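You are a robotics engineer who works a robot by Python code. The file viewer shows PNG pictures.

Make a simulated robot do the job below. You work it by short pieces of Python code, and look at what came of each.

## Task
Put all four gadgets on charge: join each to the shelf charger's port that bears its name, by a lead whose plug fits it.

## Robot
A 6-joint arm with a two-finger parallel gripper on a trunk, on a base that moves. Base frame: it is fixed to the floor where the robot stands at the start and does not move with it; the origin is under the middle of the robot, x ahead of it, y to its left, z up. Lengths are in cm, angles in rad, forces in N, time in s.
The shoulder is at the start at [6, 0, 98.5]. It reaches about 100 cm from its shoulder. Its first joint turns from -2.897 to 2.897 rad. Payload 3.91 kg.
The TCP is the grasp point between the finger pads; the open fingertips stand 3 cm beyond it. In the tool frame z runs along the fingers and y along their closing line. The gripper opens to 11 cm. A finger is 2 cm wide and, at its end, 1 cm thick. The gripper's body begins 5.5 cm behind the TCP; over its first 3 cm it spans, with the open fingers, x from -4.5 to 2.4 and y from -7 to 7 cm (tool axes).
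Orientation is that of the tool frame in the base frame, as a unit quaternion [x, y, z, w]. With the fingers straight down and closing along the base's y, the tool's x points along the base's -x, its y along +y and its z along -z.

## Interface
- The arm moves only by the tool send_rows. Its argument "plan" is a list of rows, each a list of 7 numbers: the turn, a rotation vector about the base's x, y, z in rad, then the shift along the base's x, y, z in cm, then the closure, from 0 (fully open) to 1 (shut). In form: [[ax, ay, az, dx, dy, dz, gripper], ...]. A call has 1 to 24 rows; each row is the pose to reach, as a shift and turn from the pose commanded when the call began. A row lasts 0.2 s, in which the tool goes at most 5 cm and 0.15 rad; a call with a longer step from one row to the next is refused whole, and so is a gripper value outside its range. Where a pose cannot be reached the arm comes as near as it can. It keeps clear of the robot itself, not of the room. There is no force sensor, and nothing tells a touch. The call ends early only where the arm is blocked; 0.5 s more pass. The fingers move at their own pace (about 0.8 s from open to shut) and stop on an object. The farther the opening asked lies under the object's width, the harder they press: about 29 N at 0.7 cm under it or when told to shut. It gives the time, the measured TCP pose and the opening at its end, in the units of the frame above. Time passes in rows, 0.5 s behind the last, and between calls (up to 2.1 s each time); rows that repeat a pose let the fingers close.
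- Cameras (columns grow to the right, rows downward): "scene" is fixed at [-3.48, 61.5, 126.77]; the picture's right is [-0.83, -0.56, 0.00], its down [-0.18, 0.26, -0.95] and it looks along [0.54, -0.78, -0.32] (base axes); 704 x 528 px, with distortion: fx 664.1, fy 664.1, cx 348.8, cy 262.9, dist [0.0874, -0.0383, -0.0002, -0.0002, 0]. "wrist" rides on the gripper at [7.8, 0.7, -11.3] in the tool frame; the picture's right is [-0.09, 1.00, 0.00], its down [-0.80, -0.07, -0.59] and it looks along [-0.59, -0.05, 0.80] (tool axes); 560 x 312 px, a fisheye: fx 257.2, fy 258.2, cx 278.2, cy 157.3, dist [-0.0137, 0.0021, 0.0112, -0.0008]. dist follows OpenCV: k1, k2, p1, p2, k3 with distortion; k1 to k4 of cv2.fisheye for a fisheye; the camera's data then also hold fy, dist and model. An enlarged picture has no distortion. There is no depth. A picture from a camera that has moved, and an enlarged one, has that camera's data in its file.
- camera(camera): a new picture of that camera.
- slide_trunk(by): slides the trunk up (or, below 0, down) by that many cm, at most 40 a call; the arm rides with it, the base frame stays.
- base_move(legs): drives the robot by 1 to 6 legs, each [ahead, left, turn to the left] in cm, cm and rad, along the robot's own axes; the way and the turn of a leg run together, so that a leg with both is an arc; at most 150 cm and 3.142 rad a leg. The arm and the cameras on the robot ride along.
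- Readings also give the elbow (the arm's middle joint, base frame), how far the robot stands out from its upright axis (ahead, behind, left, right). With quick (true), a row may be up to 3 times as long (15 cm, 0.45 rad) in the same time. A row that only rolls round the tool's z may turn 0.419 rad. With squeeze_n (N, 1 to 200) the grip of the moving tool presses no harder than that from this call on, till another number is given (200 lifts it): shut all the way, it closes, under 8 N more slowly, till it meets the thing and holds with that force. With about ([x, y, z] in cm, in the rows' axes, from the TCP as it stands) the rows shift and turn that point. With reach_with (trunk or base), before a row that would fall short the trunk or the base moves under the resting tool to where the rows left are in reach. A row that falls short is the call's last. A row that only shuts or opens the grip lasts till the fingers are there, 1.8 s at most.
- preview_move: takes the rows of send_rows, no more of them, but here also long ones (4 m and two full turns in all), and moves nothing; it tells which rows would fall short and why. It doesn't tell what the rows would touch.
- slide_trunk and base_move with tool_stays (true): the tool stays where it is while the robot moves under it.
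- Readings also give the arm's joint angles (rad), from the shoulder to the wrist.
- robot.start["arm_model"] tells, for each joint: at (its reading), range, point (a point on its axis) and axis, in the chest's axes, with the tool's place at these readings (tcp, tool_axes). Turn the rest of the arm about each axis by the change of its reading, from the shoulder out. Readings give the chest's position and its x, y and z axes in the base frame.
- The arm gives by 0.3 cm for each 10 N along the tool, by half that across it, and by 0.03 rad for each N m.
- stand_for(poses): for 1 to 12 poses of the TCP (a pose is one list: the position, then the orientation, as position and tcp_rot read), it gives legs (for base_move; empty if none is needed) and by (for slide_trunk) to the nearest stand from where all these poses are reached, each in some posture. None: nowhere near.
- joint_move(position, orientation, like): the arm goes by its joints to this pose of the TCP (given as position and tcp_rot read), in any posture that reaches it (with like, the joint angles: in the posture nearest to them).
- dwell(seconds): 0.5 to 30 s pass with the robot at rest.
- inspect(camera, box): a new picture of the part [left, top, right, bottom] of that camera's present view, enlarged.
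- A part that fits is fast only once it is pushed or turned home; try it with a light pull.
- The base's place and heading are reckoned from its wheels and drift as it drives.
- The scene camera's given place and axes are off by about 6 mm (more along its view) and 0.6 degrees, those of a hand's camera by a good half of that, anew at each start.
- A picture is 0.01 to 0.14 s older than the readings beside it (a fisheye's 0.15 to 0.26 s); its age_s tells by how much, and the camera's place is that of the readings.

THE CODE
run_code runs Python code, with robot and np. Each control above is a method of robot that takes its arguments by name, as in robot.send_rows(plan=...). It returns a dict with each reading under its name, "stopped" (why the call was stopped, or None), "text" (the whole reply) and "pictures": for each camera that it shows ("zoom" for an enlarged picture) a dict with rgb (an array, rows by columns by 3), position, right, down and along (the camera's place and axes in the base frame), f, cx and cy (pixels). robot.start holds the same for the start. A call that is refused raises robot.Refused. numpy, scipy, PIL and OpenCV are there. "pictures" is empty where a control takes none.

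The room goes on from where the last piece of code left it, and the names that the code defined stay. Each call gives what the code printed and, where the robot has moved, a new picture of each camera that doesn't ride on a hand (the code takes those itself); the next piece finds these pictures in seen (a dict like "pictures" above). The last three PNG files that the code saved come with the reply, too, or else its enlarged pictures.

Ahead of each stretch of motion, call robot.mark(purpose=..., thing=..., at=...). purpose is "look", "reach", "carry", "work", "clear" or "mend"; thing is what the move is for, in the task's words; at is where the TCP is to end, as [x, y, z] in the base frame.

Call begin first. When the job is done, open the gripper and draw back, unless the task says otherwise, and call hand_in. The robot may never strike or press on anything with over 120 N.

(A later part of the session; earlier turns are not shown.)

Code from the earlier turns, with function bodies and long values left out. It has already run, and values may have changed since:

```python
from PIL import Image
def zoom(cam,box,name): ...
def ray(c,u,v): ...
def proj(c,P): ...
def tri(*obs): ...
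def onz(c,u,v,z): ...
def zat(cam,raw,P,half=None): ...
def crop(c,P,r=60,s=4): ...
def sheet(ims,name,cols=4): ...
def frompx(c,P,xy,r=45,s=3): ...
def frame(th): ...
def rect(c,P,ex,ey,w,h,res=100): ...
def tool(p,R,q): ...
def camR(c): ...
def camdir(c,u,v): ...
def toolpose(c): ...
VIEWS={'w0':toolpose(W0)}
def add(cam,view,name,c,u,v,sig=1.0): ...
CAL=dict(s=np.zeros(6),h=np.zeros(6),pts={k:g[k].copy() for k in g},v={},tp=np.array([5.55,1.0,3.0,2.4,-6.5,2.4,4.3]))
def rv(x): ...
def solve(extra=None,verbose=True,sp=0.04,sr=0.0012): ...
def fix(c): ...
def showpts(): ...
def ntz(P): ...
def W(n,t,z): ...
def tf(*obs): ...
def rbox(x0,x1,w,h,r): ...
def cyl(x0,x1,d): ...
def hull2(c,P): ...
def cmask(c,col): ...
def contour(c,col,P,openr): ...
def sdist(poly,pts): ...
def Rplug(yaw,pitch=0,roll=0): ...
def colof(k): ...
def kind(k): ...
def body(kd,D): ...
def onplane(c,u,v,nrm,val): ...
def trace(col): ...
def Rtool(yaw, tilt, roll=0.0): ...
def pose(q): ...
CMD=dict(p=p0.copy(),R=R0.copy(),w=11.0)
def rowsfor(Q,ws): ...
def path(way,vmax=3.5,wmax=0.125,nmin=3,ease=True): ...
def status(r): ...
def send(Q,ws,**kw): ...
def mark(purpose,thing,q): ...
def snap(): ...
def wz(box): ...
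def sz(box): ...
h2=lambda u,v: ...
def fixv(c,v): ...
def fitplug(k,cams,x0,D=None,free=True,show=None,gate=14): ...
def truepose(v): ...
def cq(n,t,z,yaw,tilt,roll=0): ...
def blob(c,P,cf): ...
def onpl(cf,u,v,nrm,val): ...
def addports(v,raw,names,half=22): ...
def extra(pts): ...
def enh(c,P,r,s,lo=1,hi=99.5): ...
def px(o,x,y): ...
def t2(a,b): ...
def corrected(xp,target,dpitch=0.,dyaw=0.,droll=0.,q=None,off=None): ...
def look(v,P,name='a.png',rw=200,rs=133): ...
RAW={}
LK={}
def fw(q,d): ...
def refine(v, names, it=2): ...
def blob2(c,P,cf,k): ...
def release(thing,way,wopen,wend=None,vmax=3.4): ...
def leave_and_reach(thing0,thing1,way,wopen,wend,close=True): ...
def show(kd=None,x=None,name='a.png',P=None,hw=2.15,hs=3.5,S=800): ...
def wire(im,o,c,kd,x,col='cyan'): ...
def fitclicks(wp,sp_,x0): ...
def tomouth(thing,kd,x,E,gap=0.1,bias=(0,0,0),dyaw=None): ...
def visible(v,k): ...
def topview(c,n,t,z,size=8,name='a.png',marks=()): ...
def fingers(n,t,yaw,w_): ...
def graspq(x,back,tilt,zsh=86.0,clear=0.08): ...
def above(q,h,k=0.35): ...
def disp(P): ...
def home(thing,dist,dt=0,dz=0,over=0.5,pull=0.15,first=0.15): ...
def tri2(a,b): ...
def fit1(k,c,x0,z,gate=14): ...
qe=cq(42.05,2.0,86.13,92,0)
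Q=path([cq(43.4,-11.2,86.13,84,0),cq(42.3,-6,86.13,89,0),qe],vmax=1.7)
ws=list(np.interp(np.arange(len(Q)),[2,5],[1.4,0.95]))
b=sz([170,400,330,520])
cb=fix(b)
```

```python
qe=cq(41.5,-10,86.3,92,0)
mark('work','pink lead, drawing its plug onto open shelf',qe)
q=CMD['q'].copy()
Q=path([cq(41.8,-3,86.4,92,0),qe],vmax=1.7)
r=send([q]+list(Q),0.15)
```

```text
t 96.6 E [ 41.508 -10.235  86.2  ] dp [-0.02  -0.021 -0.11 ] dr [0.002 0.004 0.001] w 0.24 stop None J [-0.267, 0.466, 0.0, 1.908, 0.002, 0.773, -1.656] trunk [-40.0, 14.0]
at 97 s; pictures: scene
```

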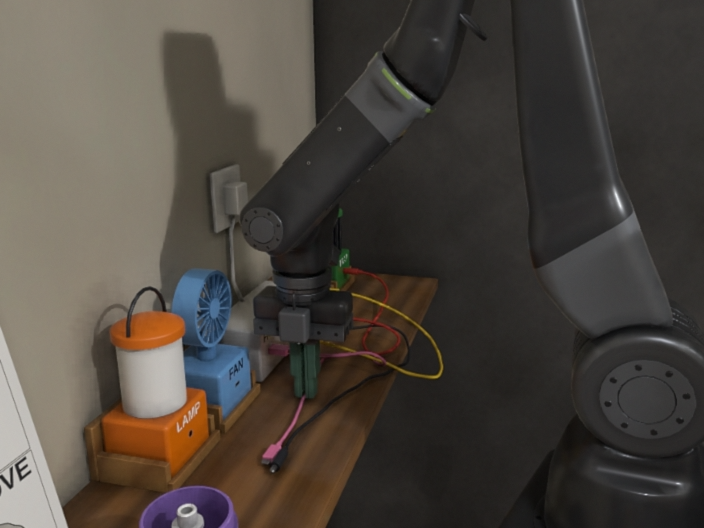

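```python
w_,s_=snap();VIEWS['w30']=toolpose(w_);RAW['w30']=w_
Image.fromarray(w_['rgb']).resize((1120,624),Image.LANCZOS).save('w.png')
b=sz([200,400,330,498]);cb=fix(b);Image.fromarray(b['rgb']).save('a.png')
topview(cb,42,2,86.5,size=16,name='b.png')
```

```text
at 97 s; pictures: w.png, a.png, b.png
```

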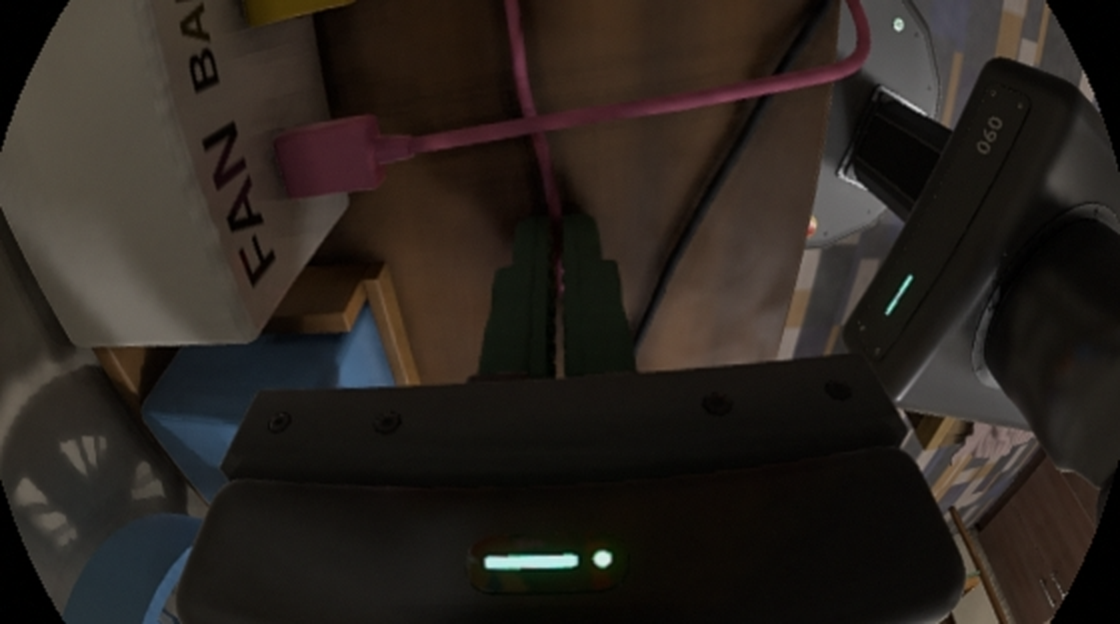

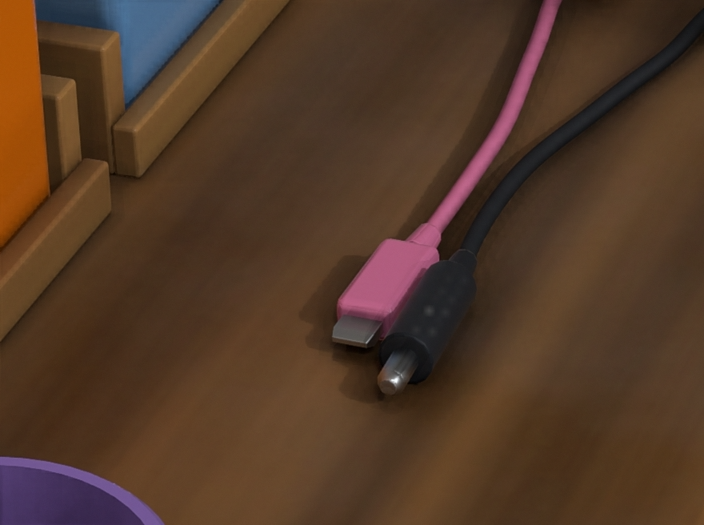

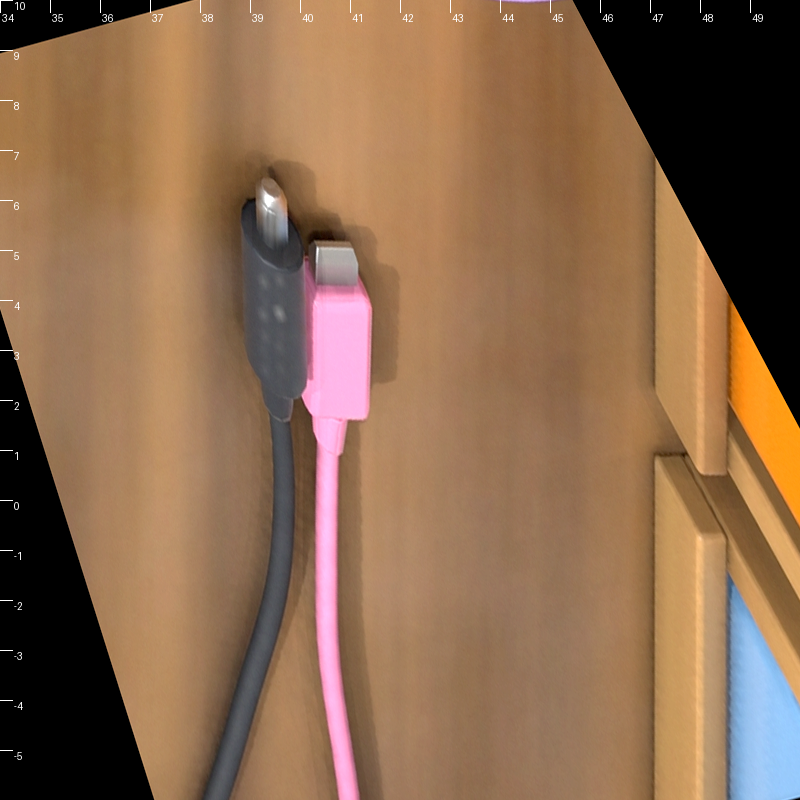

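```python
qe=cq(43.0,-11.5,86.25,85,0)
mark('work','pink lead, moving its plug off the black plug',qe)
Q=path([qe],vmax=0.8);r=send(Q,0.15)
```

```text
t 97.7 E [ 42.974 -11.519  86.15 ] dp [-0.051  0.211 -0.11 ] dr [-0.003  0.005  0.001] w 0.24 stop None J [-0.232, 0.496, 0.0, 1.862, -0.005, 0.787, -1.56] trunk [-40.0, 14.0]
at 98 s; pictures: scene
```

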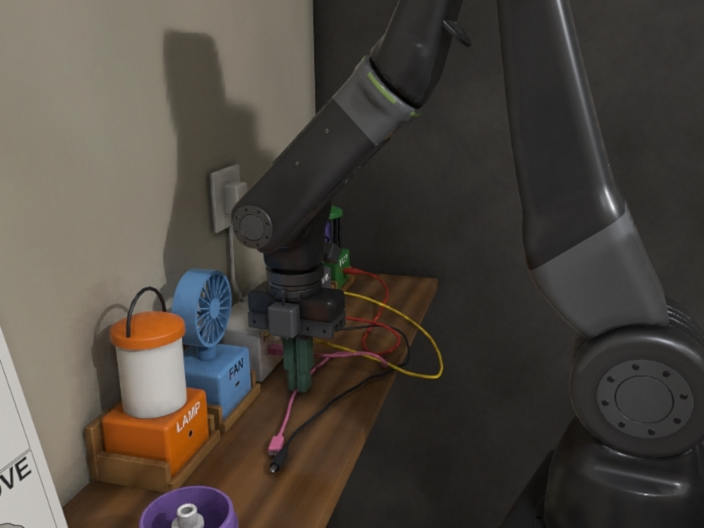

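```python
b=sz([200,400,330,498]);cb=fix(b);Image.fromarray(b['rgb']).save('a.png')
topview(cb,42,2,86.5,size=16,name='b.png')
```

```text
at 98 s; pictures: a.png, b.png
```

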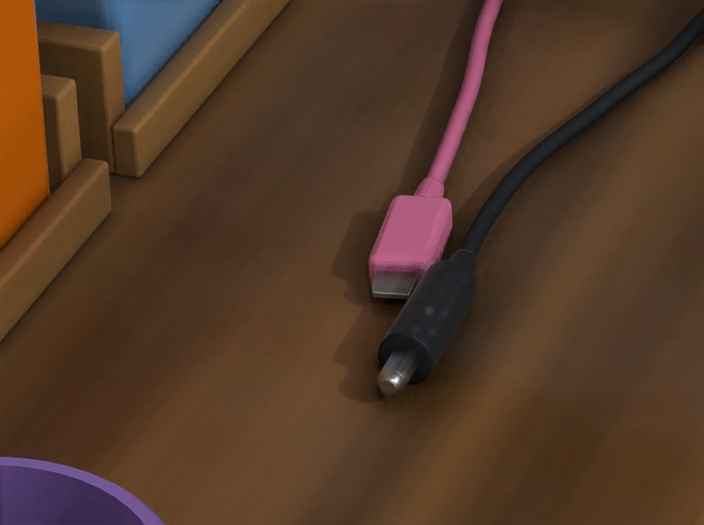

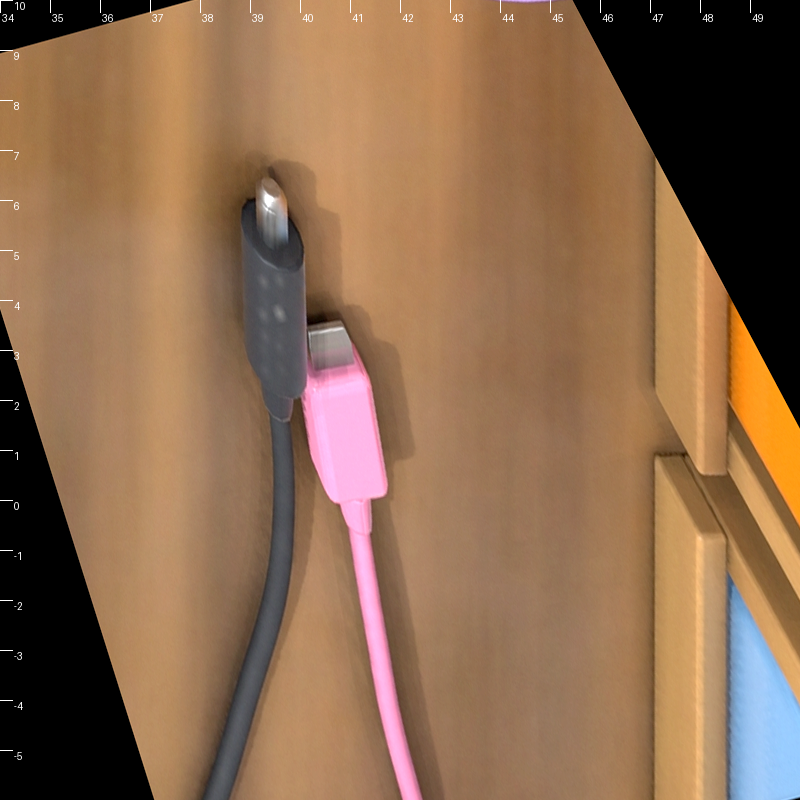

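```python
qe=cq(43.0,-11.5,86.25,71,0)
mark('work','pink lead, moving its plug off the black plug',qe)
Q=path([qe],vmax=0.8);r=send(Q,0.15)
```

```text
t 99.0 E [ 42.999 -11.51   86.2  ] dp [-0.038  0.218 -0.06 ] dr [-0.003  0.001 -0.003] w 0.24 stop None J [-0.232, 0.494, 0.0, 1.862, -0.003, 0.785, -1.316] trunk [-40.0, 14.0]
at 99 s; pictures: scene
```

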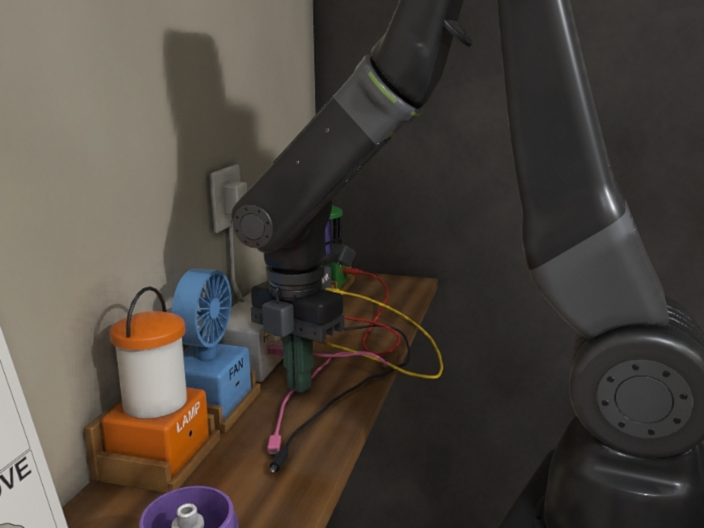

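```python
b=sz([200,400,330,498]);cb=fix(b);Image.fromarray(b['rgb']).save('a.png')
topview(cb,42,2,86.5,size=16,name='b.png')
```

```text
at 99 s; pictures: a.png, b.png
```

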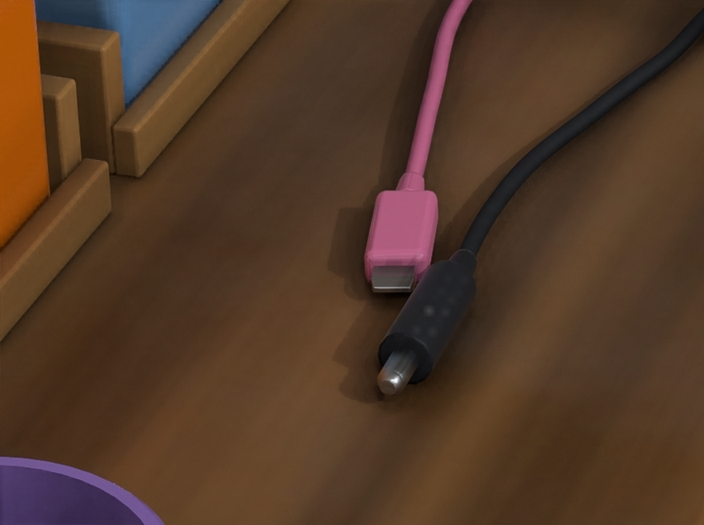

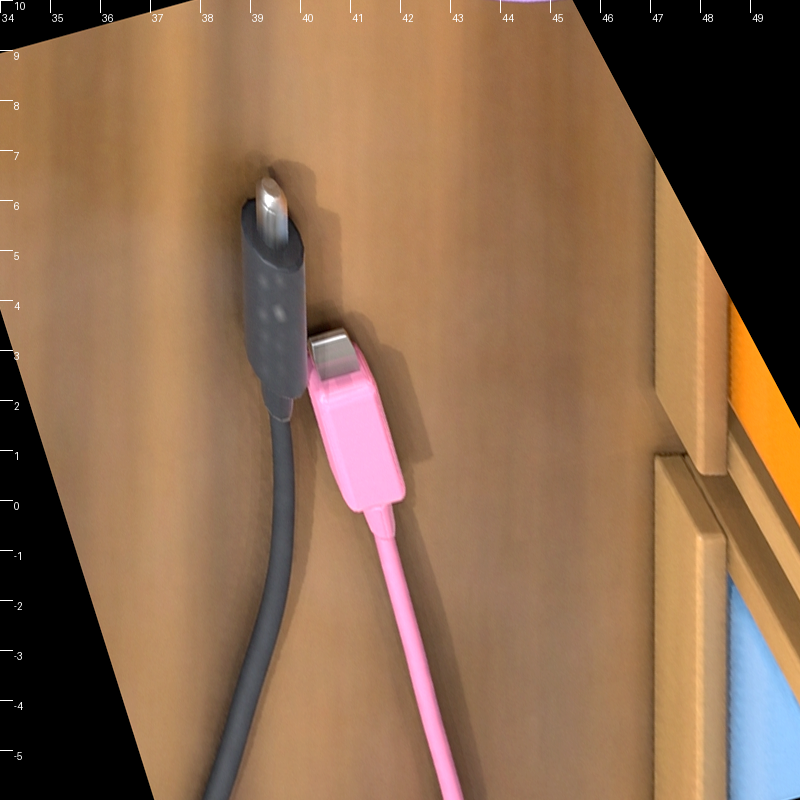

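```python
q=CMD['q'].copy()
mark('clear','pink lead',q);send([q],1.5)
qpre=cq(39.5,3.9,90.3,92,24)
mark('reach','black lead, round plug',qpre)
Q=path([q+[-0.1,0.4,2.2,2,1,0],cq(41,-3,91.2,84,14),qpre],vmax=2.8)
ws=list(np.interp(np.arange(len(Q)),[2,5],[1.5,2.0]));print(len(Q))
r=send(Q,ws)
```

```text
t 99.8 E [ 42.985 -11.527  86.25 ] dp [-0.044  0.199 -0.01 ] dr [-0.002  0.004 -0.003] w 1.49 stop None J [-0.23, 0.496, 0.0, 1.861, -0.003, 0.785, -1.316] trunk [-40.0, 14.0]
9
t 102.7 E [39.524  3.837 90.286] dp [-0.011  0.143 -0.031] dr [ 0.005  0.002 -0.001] w 2.59 stop None J [-0.365, 0.365, 0.0, 1.873, 0.524, 0.967, -1.871] trunk [-40.0, 14.0]
at 103 s; pictures: scene
```

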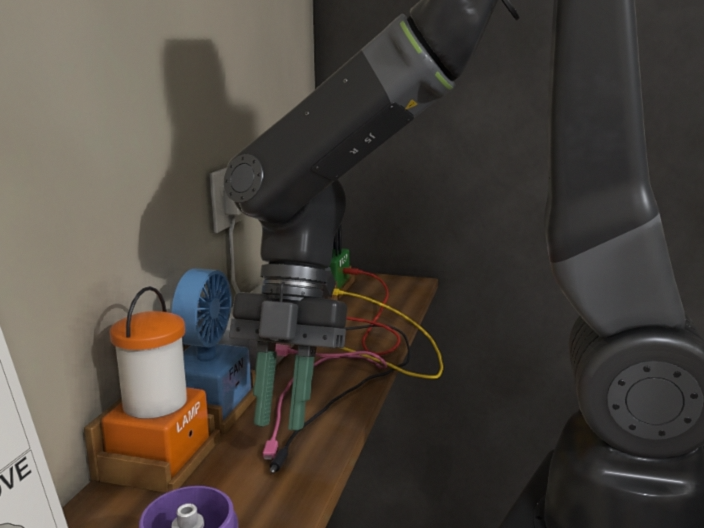

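```python
look('w31',(39.9,3.4,86.5))
E=refine('w31',[k for k in['lamp','fan'] if visible('w31',k)])
a=zat('wrist',fixv(LK['w'],'w31'),W(40,3,86.5),42);ca=fixv(a,'w31');cb=fix(LK['b'])
sheet([topview(ca,40,3,86.5,name=None,marks=fingers(39.4,4.1,92,2.0)),topview(cb,40,3,86.5,name=None)],'b.png')
Image.fromarray(LK['w']['rgb']).resize((1120,624),Image.LANCZOS).save('w.png')
```

```text
cam-cmd [-0.07   0.2    0.026]
w31 ports ['lamp', 'fan'] rms 0.07 E [39.477  3.881 90.262] E-cmd [-0.063  0.201 -0.048] dr [ 0.007 -0.001 -0.   ]
at 103 s; pictures: a.png, b.png, w.png
```

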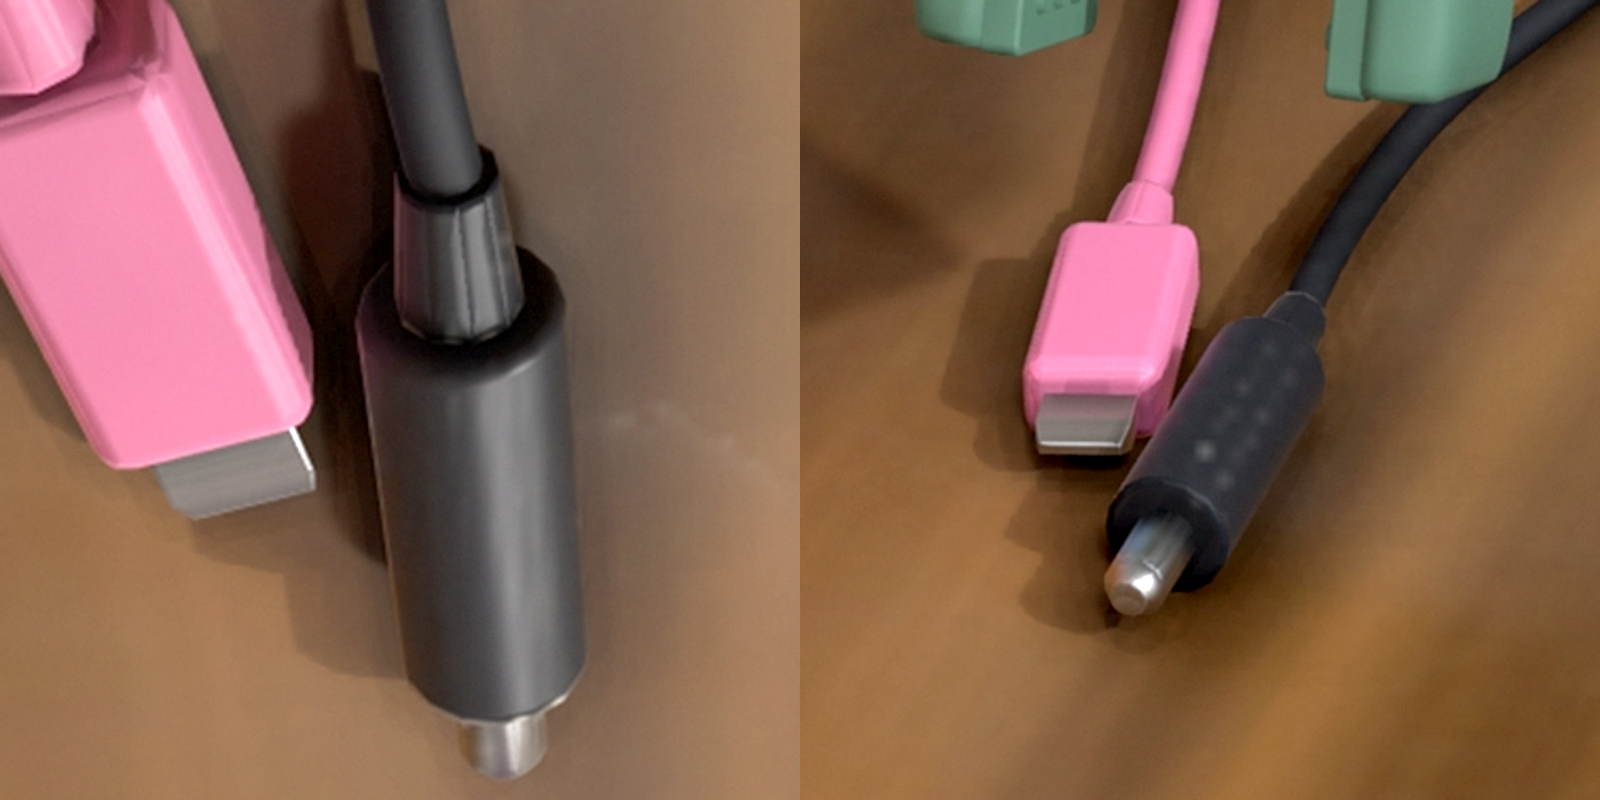

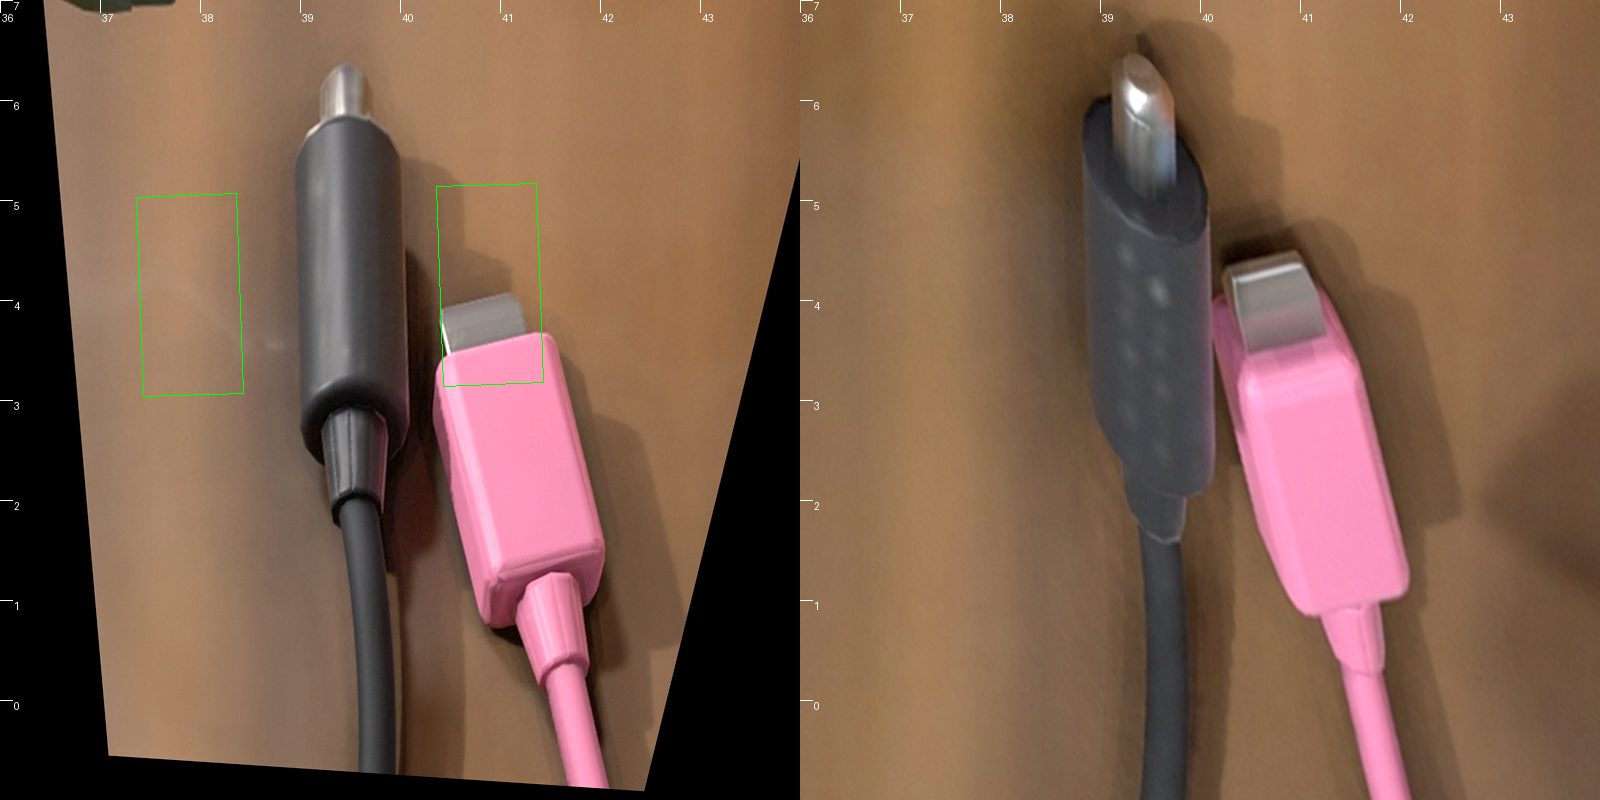

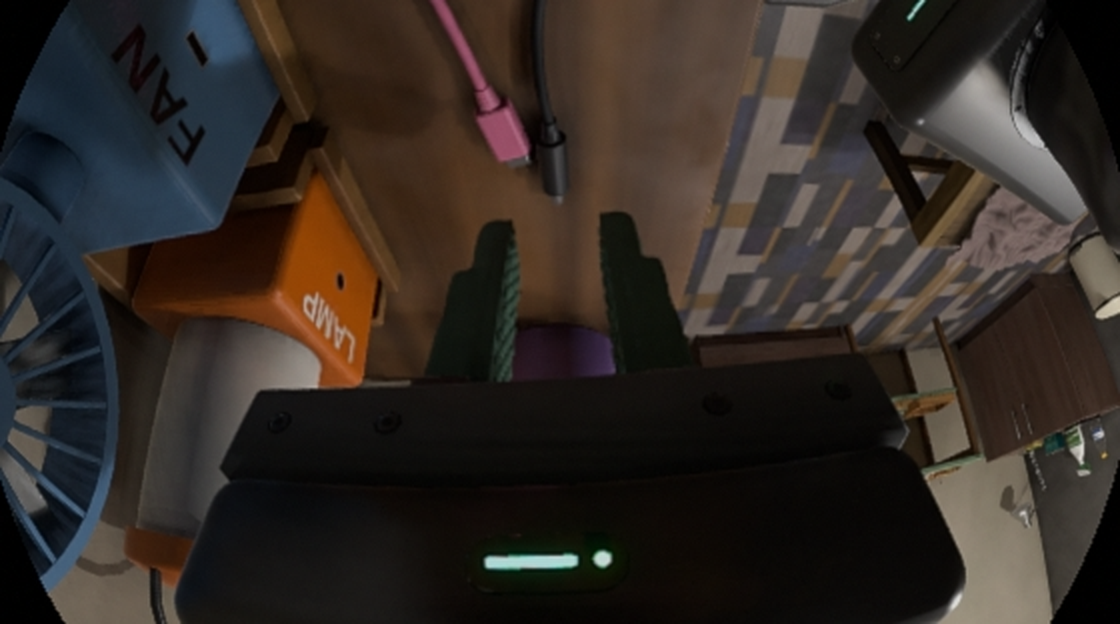

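```python
OFF=np.array([-0.06,0.22,-0.04])
qg=cq(39.5,4.22,86.02+0.08+0.407,91.5,24)
mark('reach','black lead, round plug',qg)
Q=path([cq(39.47,5.45,88.3,91.5,24),cq(39.47,5.5,86.62,91.5,24),cq(39.49,4.9,86.51,91.5,24),qg],vmax=1.0)
print(Q[:,:3])
r=send(list(Q)+[qg,qg],[1.7]*(len(Q)+1)+[0])
```

```text
[[39.539  3.816 90.206]
 [39.536  4.215 89.883]
 [39.533  4.788 89.307]
 [39.53   5.195 88.563]
 [39.53   5.256 87.711]
 [39.53   5.277 86.856]
 [39.55   4.684 86.55 ]
 [39.559  4.171 86.547]
 [39.56   4.    86.547]]
t 105.2 E [39.547  4.23  86.52 ] dp [-0.004  0.228 -0.028] dr [0.001 0.003 0.001] w 0.98 stop None J [-0.374, 0.452, 0.0, 1.901, 0.565, 0.86, -1.927] trunk [-40.0, 14.0]
at 105 s; pictures: scene
```

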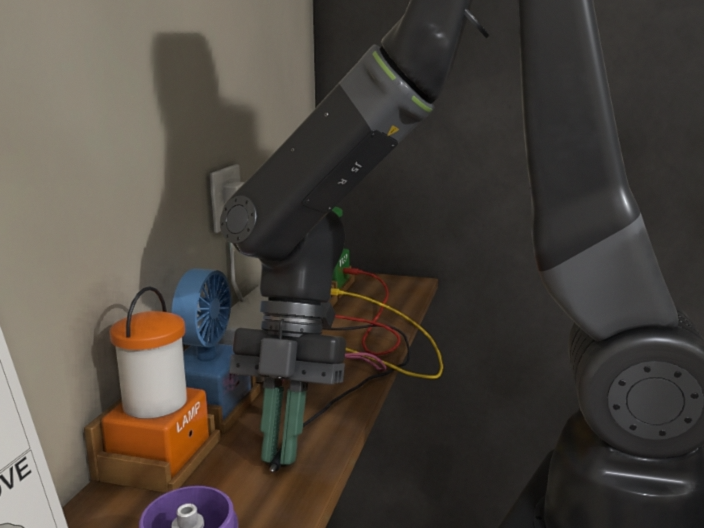

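```python
look('w32',(39.5,4.1,86.55))
E=refine('w32',[k for k in['lamp','fan'] if visible('w32',k)])
show('B',np.array([39.47,5.4,86.55,np.radians(91.5),0]),'a.png')
Image.fromarray(LK['w']['rgb']).resize((1120,624),Image.LANCZOS).save('w.png')
```

```text
cam-cmd [-0.011  0.251 -0.13 ]
w32 ports ['lamp', 'fan'] rms 0.05 E [39.549  4.224 86.405] E-cmd [-0.011  0.224 -0.142] dr [0.001 0.002 0.   ]
at 105 s; pictures: a.png, w.png
```

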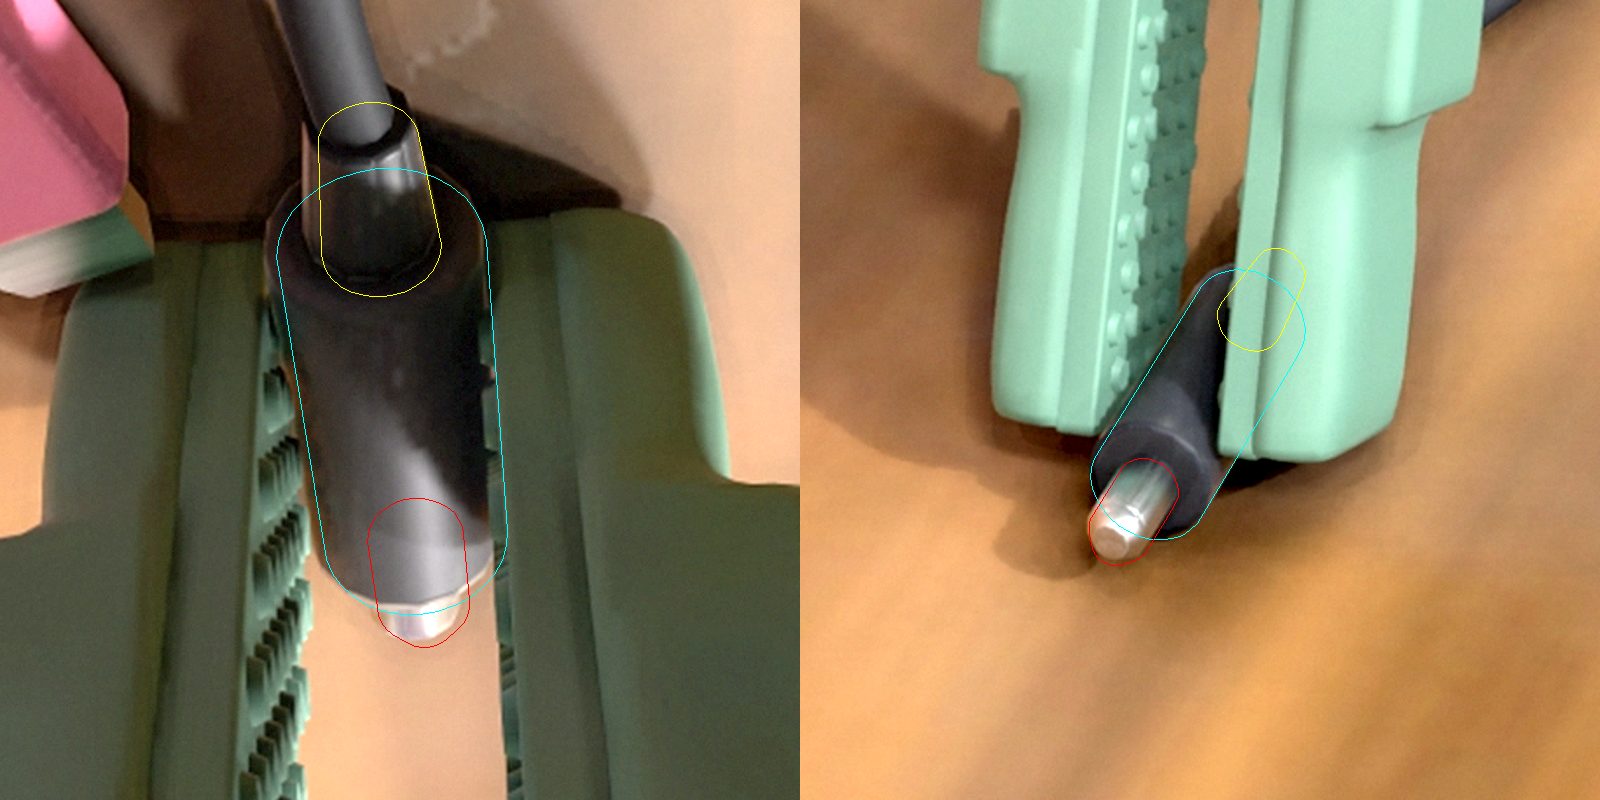

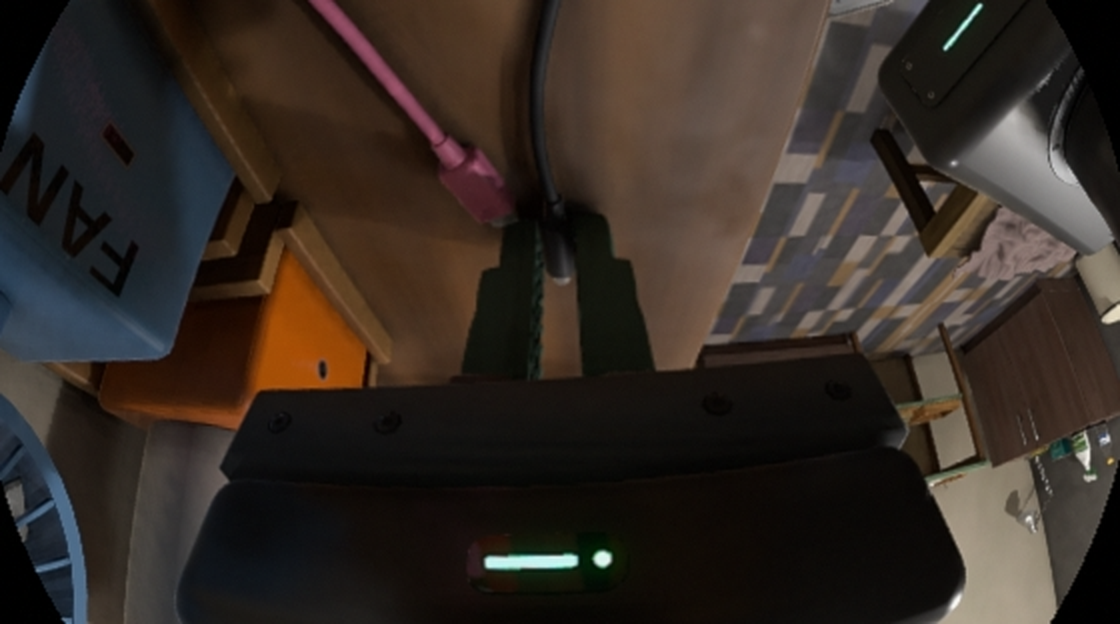

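```python
port=ntz(CAL['pts']['lamp'])
qp=cq(port[0]-2.1-0.8,port[1],port[2]-0.04,0,24)
mark('carry','black lead to the LAMP gadget',qp)
Q=path([cq(39.5,5.2,88.6,84,24),cq(40.6,6.4,89.9,48,24),cq(43.2,6.4,89.7,10,24),qp],vmax=2.2)
print(len(Q),robot.preview_move(plan=rowsfor(Q[:24],[0]*24))['text'])
r=send(Q,0)
```

```text
16 every row is in reach
t 108.9 E [45.328  6.187 89.561] dp [-0.002  0.138  0.019] dr [ 0.001 -0.001 -0.001] w 0.98 stop None J [-0.75, 0.351, 0.0, 2.15, -0.602, 0.307, 0.983] trunk [-40.0, 14.0]
at 109 s; pictures: scene
```

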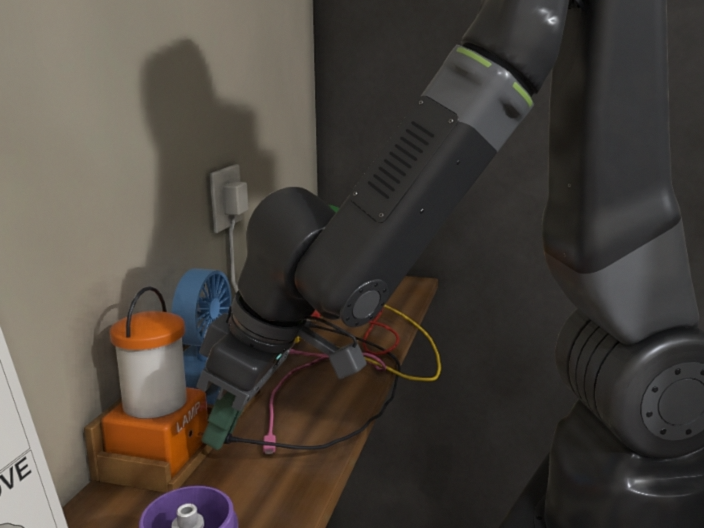

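```python
look('w33',port-[2.2,0,0])
E=refine('w33',[k for k in['lamp','fan'] if visible('w33',k)])
x=np.array([E[0]+1.18,E[1],E[2]+0.04,0,0]);print(x,port)
show('B',x,'a.png');print(disp(port))
Image.fromarray(LK['w']['rgb']).resize((1120,624),Image.LANCZOS).save('w.png')
```

```text
cam-cmd [ 0.061  0.106 -0.119]
w33 ports ['lamp', 'fan'] rms 0.08 E [45.299  6.287 89.389] E-cmd [-0.027  0.238 -0.152] dr [-0.001 -0.003 -0.002]
[46.479  6.287 89.429  0.     0.   ] [48.166  6.268 89.541]
[(429, 613), (974, 364)]
at 109 s; pictures: a.png, w.png
```

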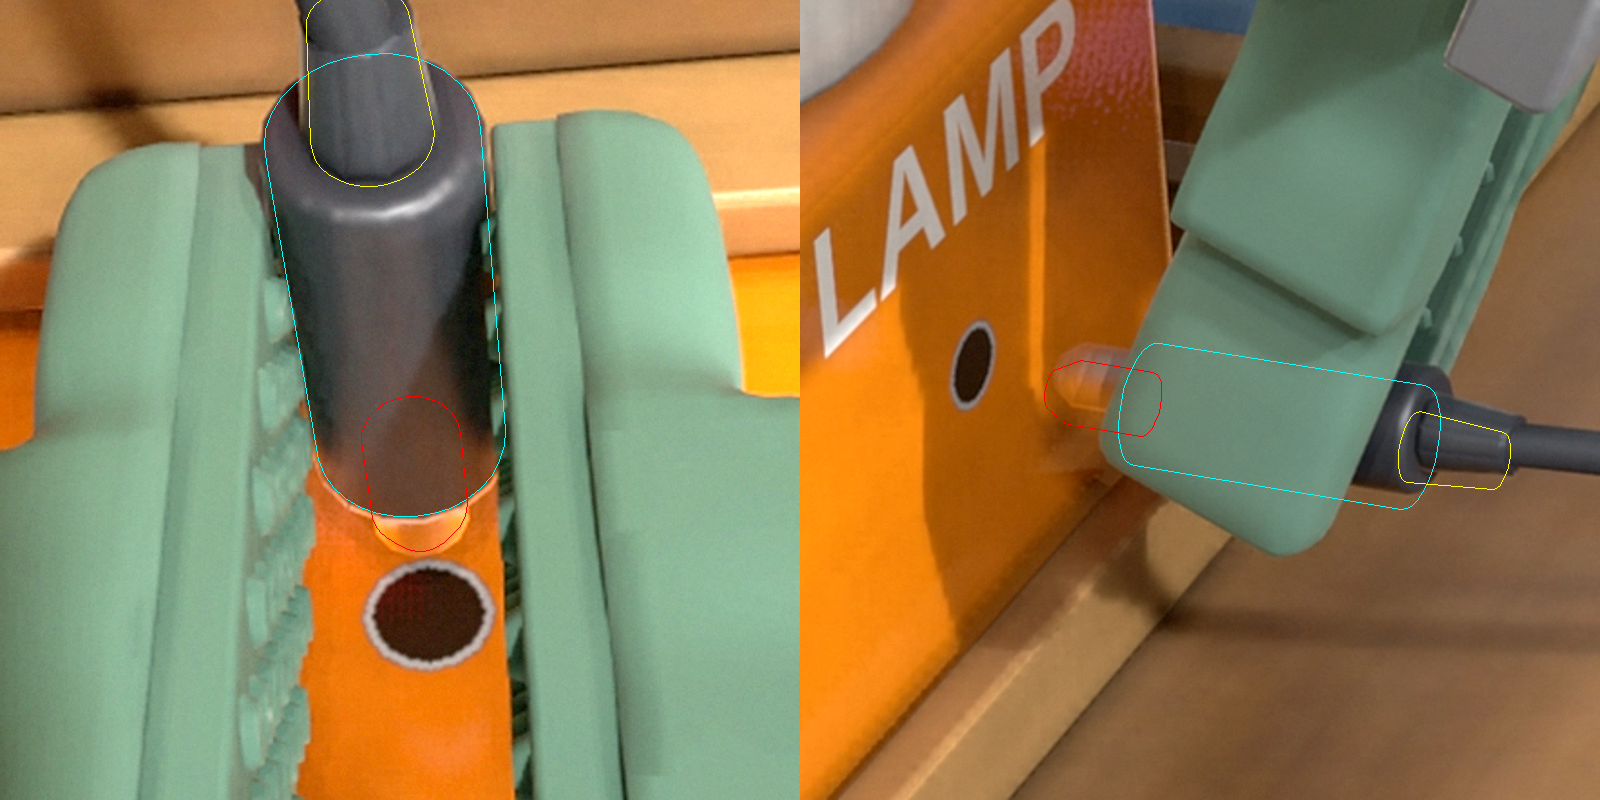

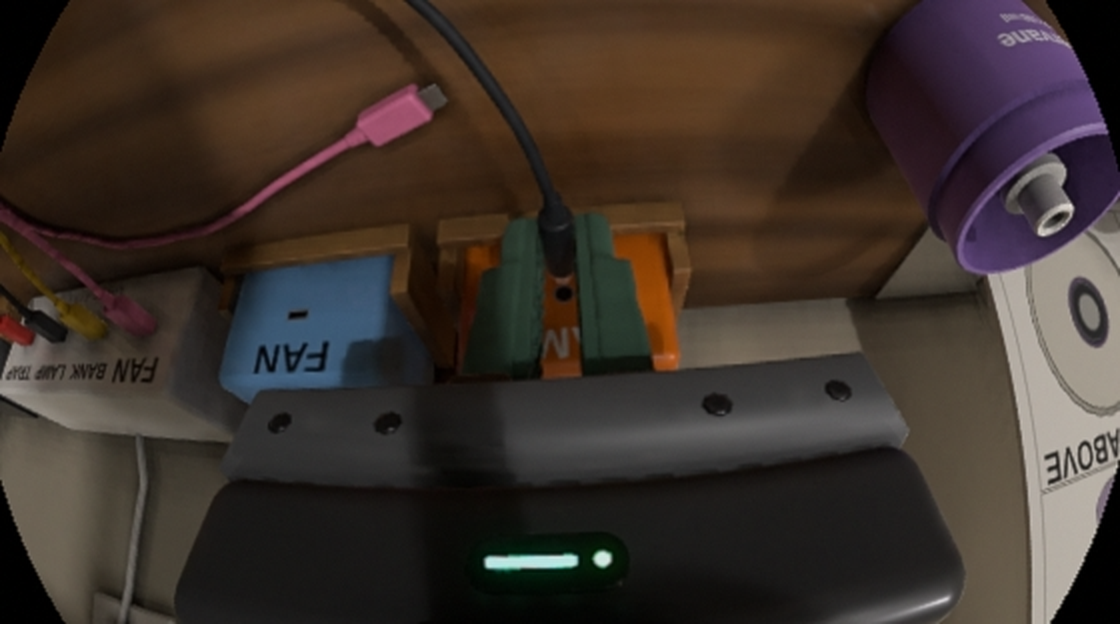

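```python
x=np.array([46.35,6.29,89.6,0,0])
show('B',x,'a.png');print(disp(port))
show('B',x,name='b.png',P=port-[0.8,0,0],hw=1.0,hs=1.3);print(disp(port))
```

```text
[(429, 613), (974, 364)]
[(425, 569), (977, 367)]
at 109 s; pictures: a.png, b.png
```

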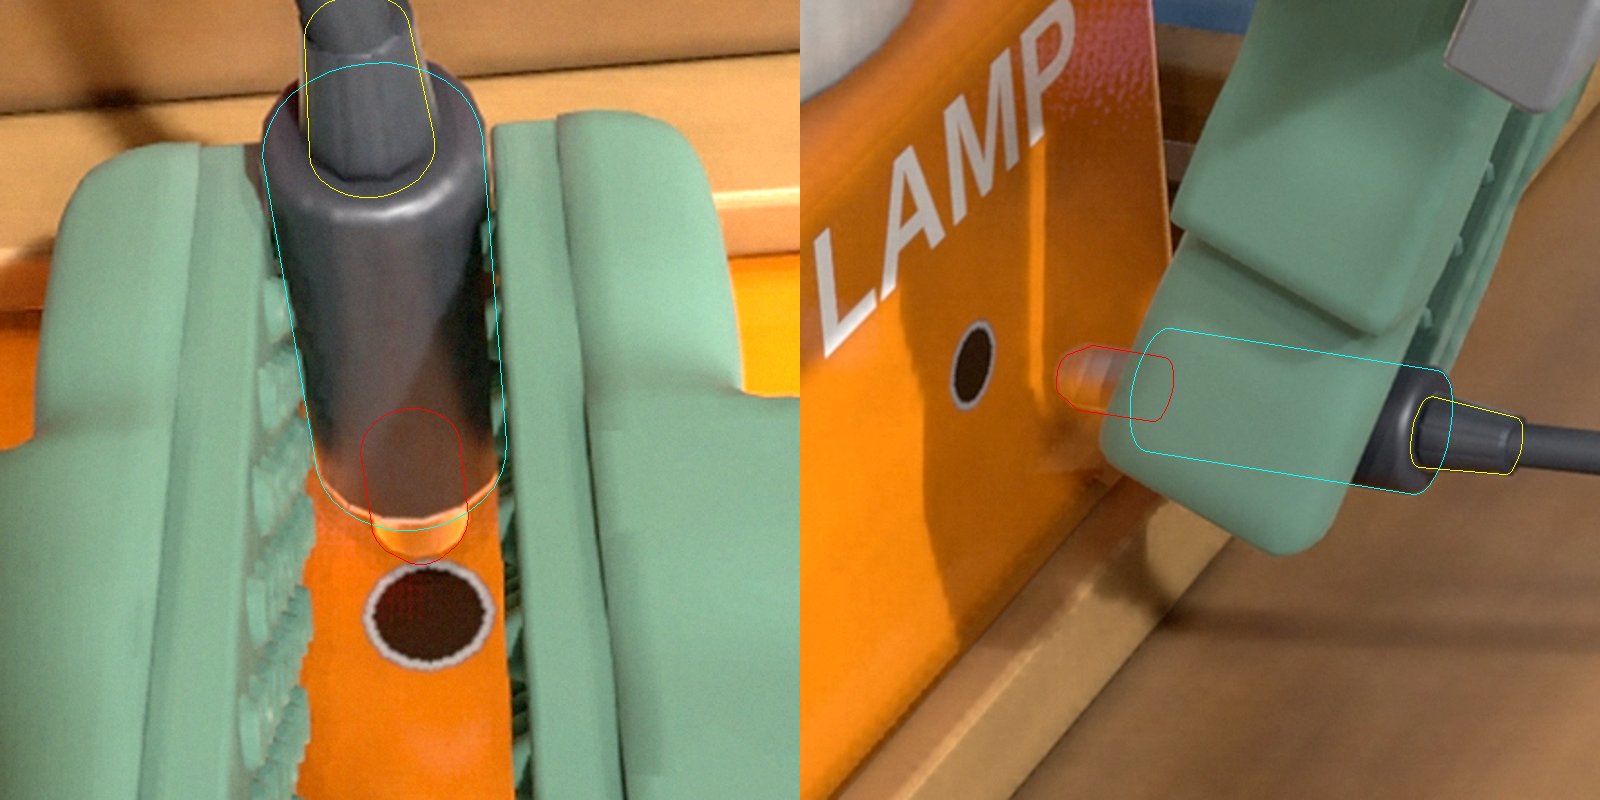

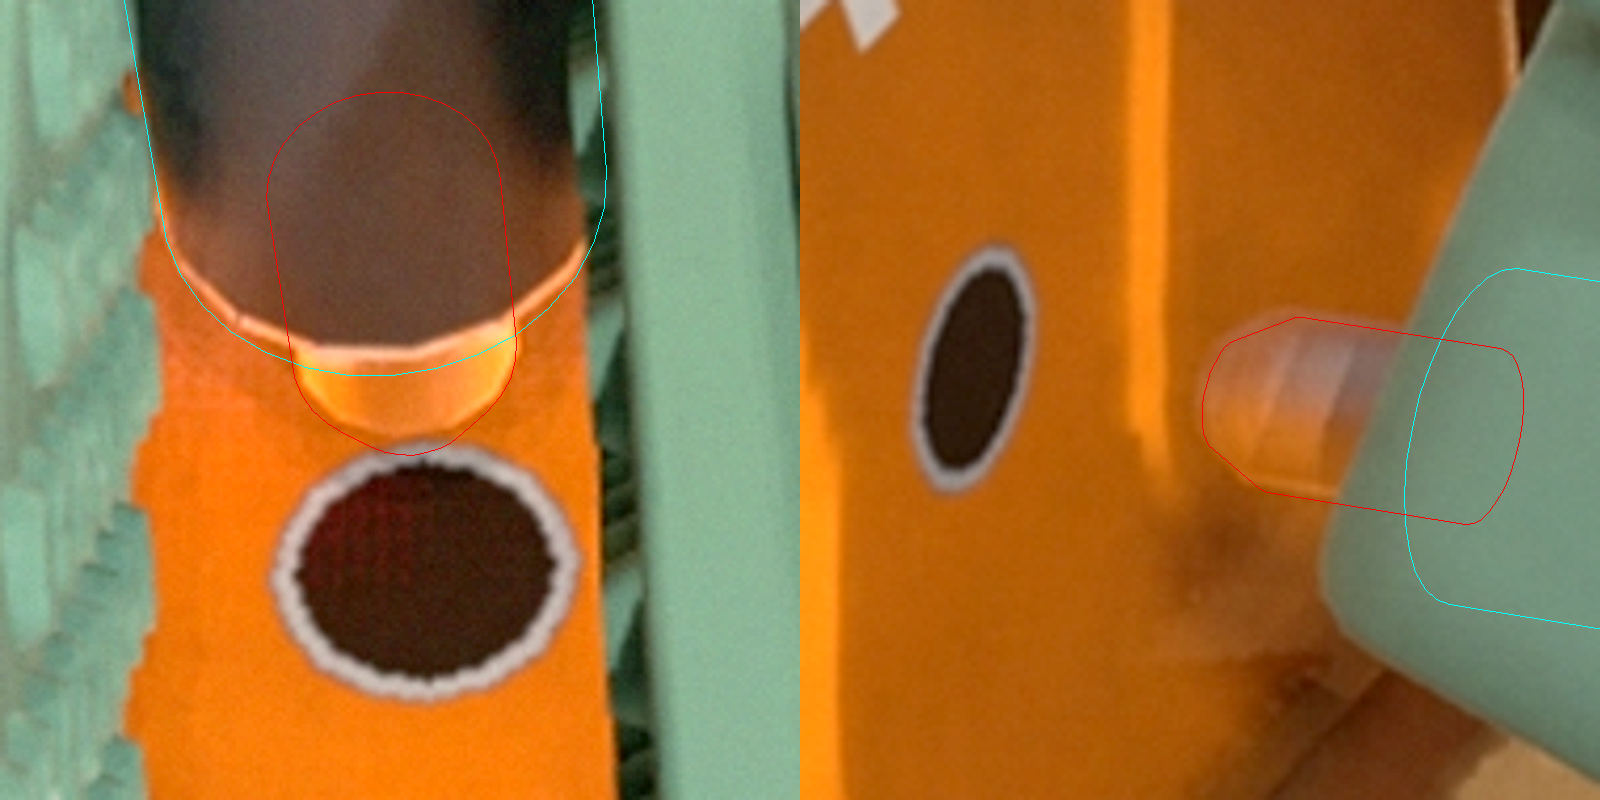

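```python
q0=CMD['q']+[0,-0.02,-0.06,0,0,0]
mark('work','black lead into the LAMP gadget',fw(q0,1.81))
r=send([fw(q0,0.4),fw(q0,0.8)],0)
```

```text
t 109.5 E [45.95   6.321 89.381] dp [-0.18   0.292 -0.101] dr [ 0.001 -0.001 -0.001] w 0.98 stop None J [-0.744, 0.367, 0.0, 2.128, -0.579, 0.312, 0.955] trunk [-40.0, 14.0]
at 110 s; pictures: scene
```

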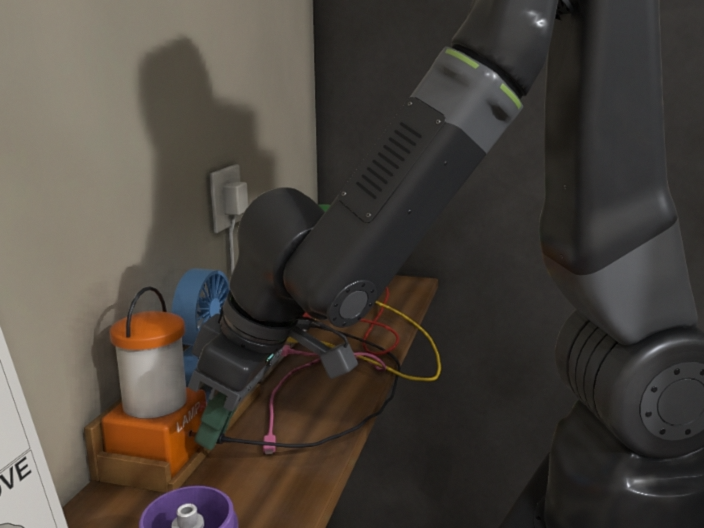

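```python
look('w34',port-[1.4,0,0])
E=refine('w34',[k for k in['fan'] if visible('w34',k)])
show('B',np.concatenate([port-[1.0,0,0],[0,0]]),name='b.png',P=port-[0.3,0,0],hw=1.0,hs=1.3);print(disp(port))
```

```text
cam-cmd [-0.182  0.224 -0.08 ]
w34 ports ['fan'] rms 0.03 E [45.942  6.268 89.372] E-cmd [-0.184  0.24  -0.109] dr [-0.002 -0.    -0.001]
[(410, 468), (1118, 389)]
at 110 s; pictures: a.png, b.png
```

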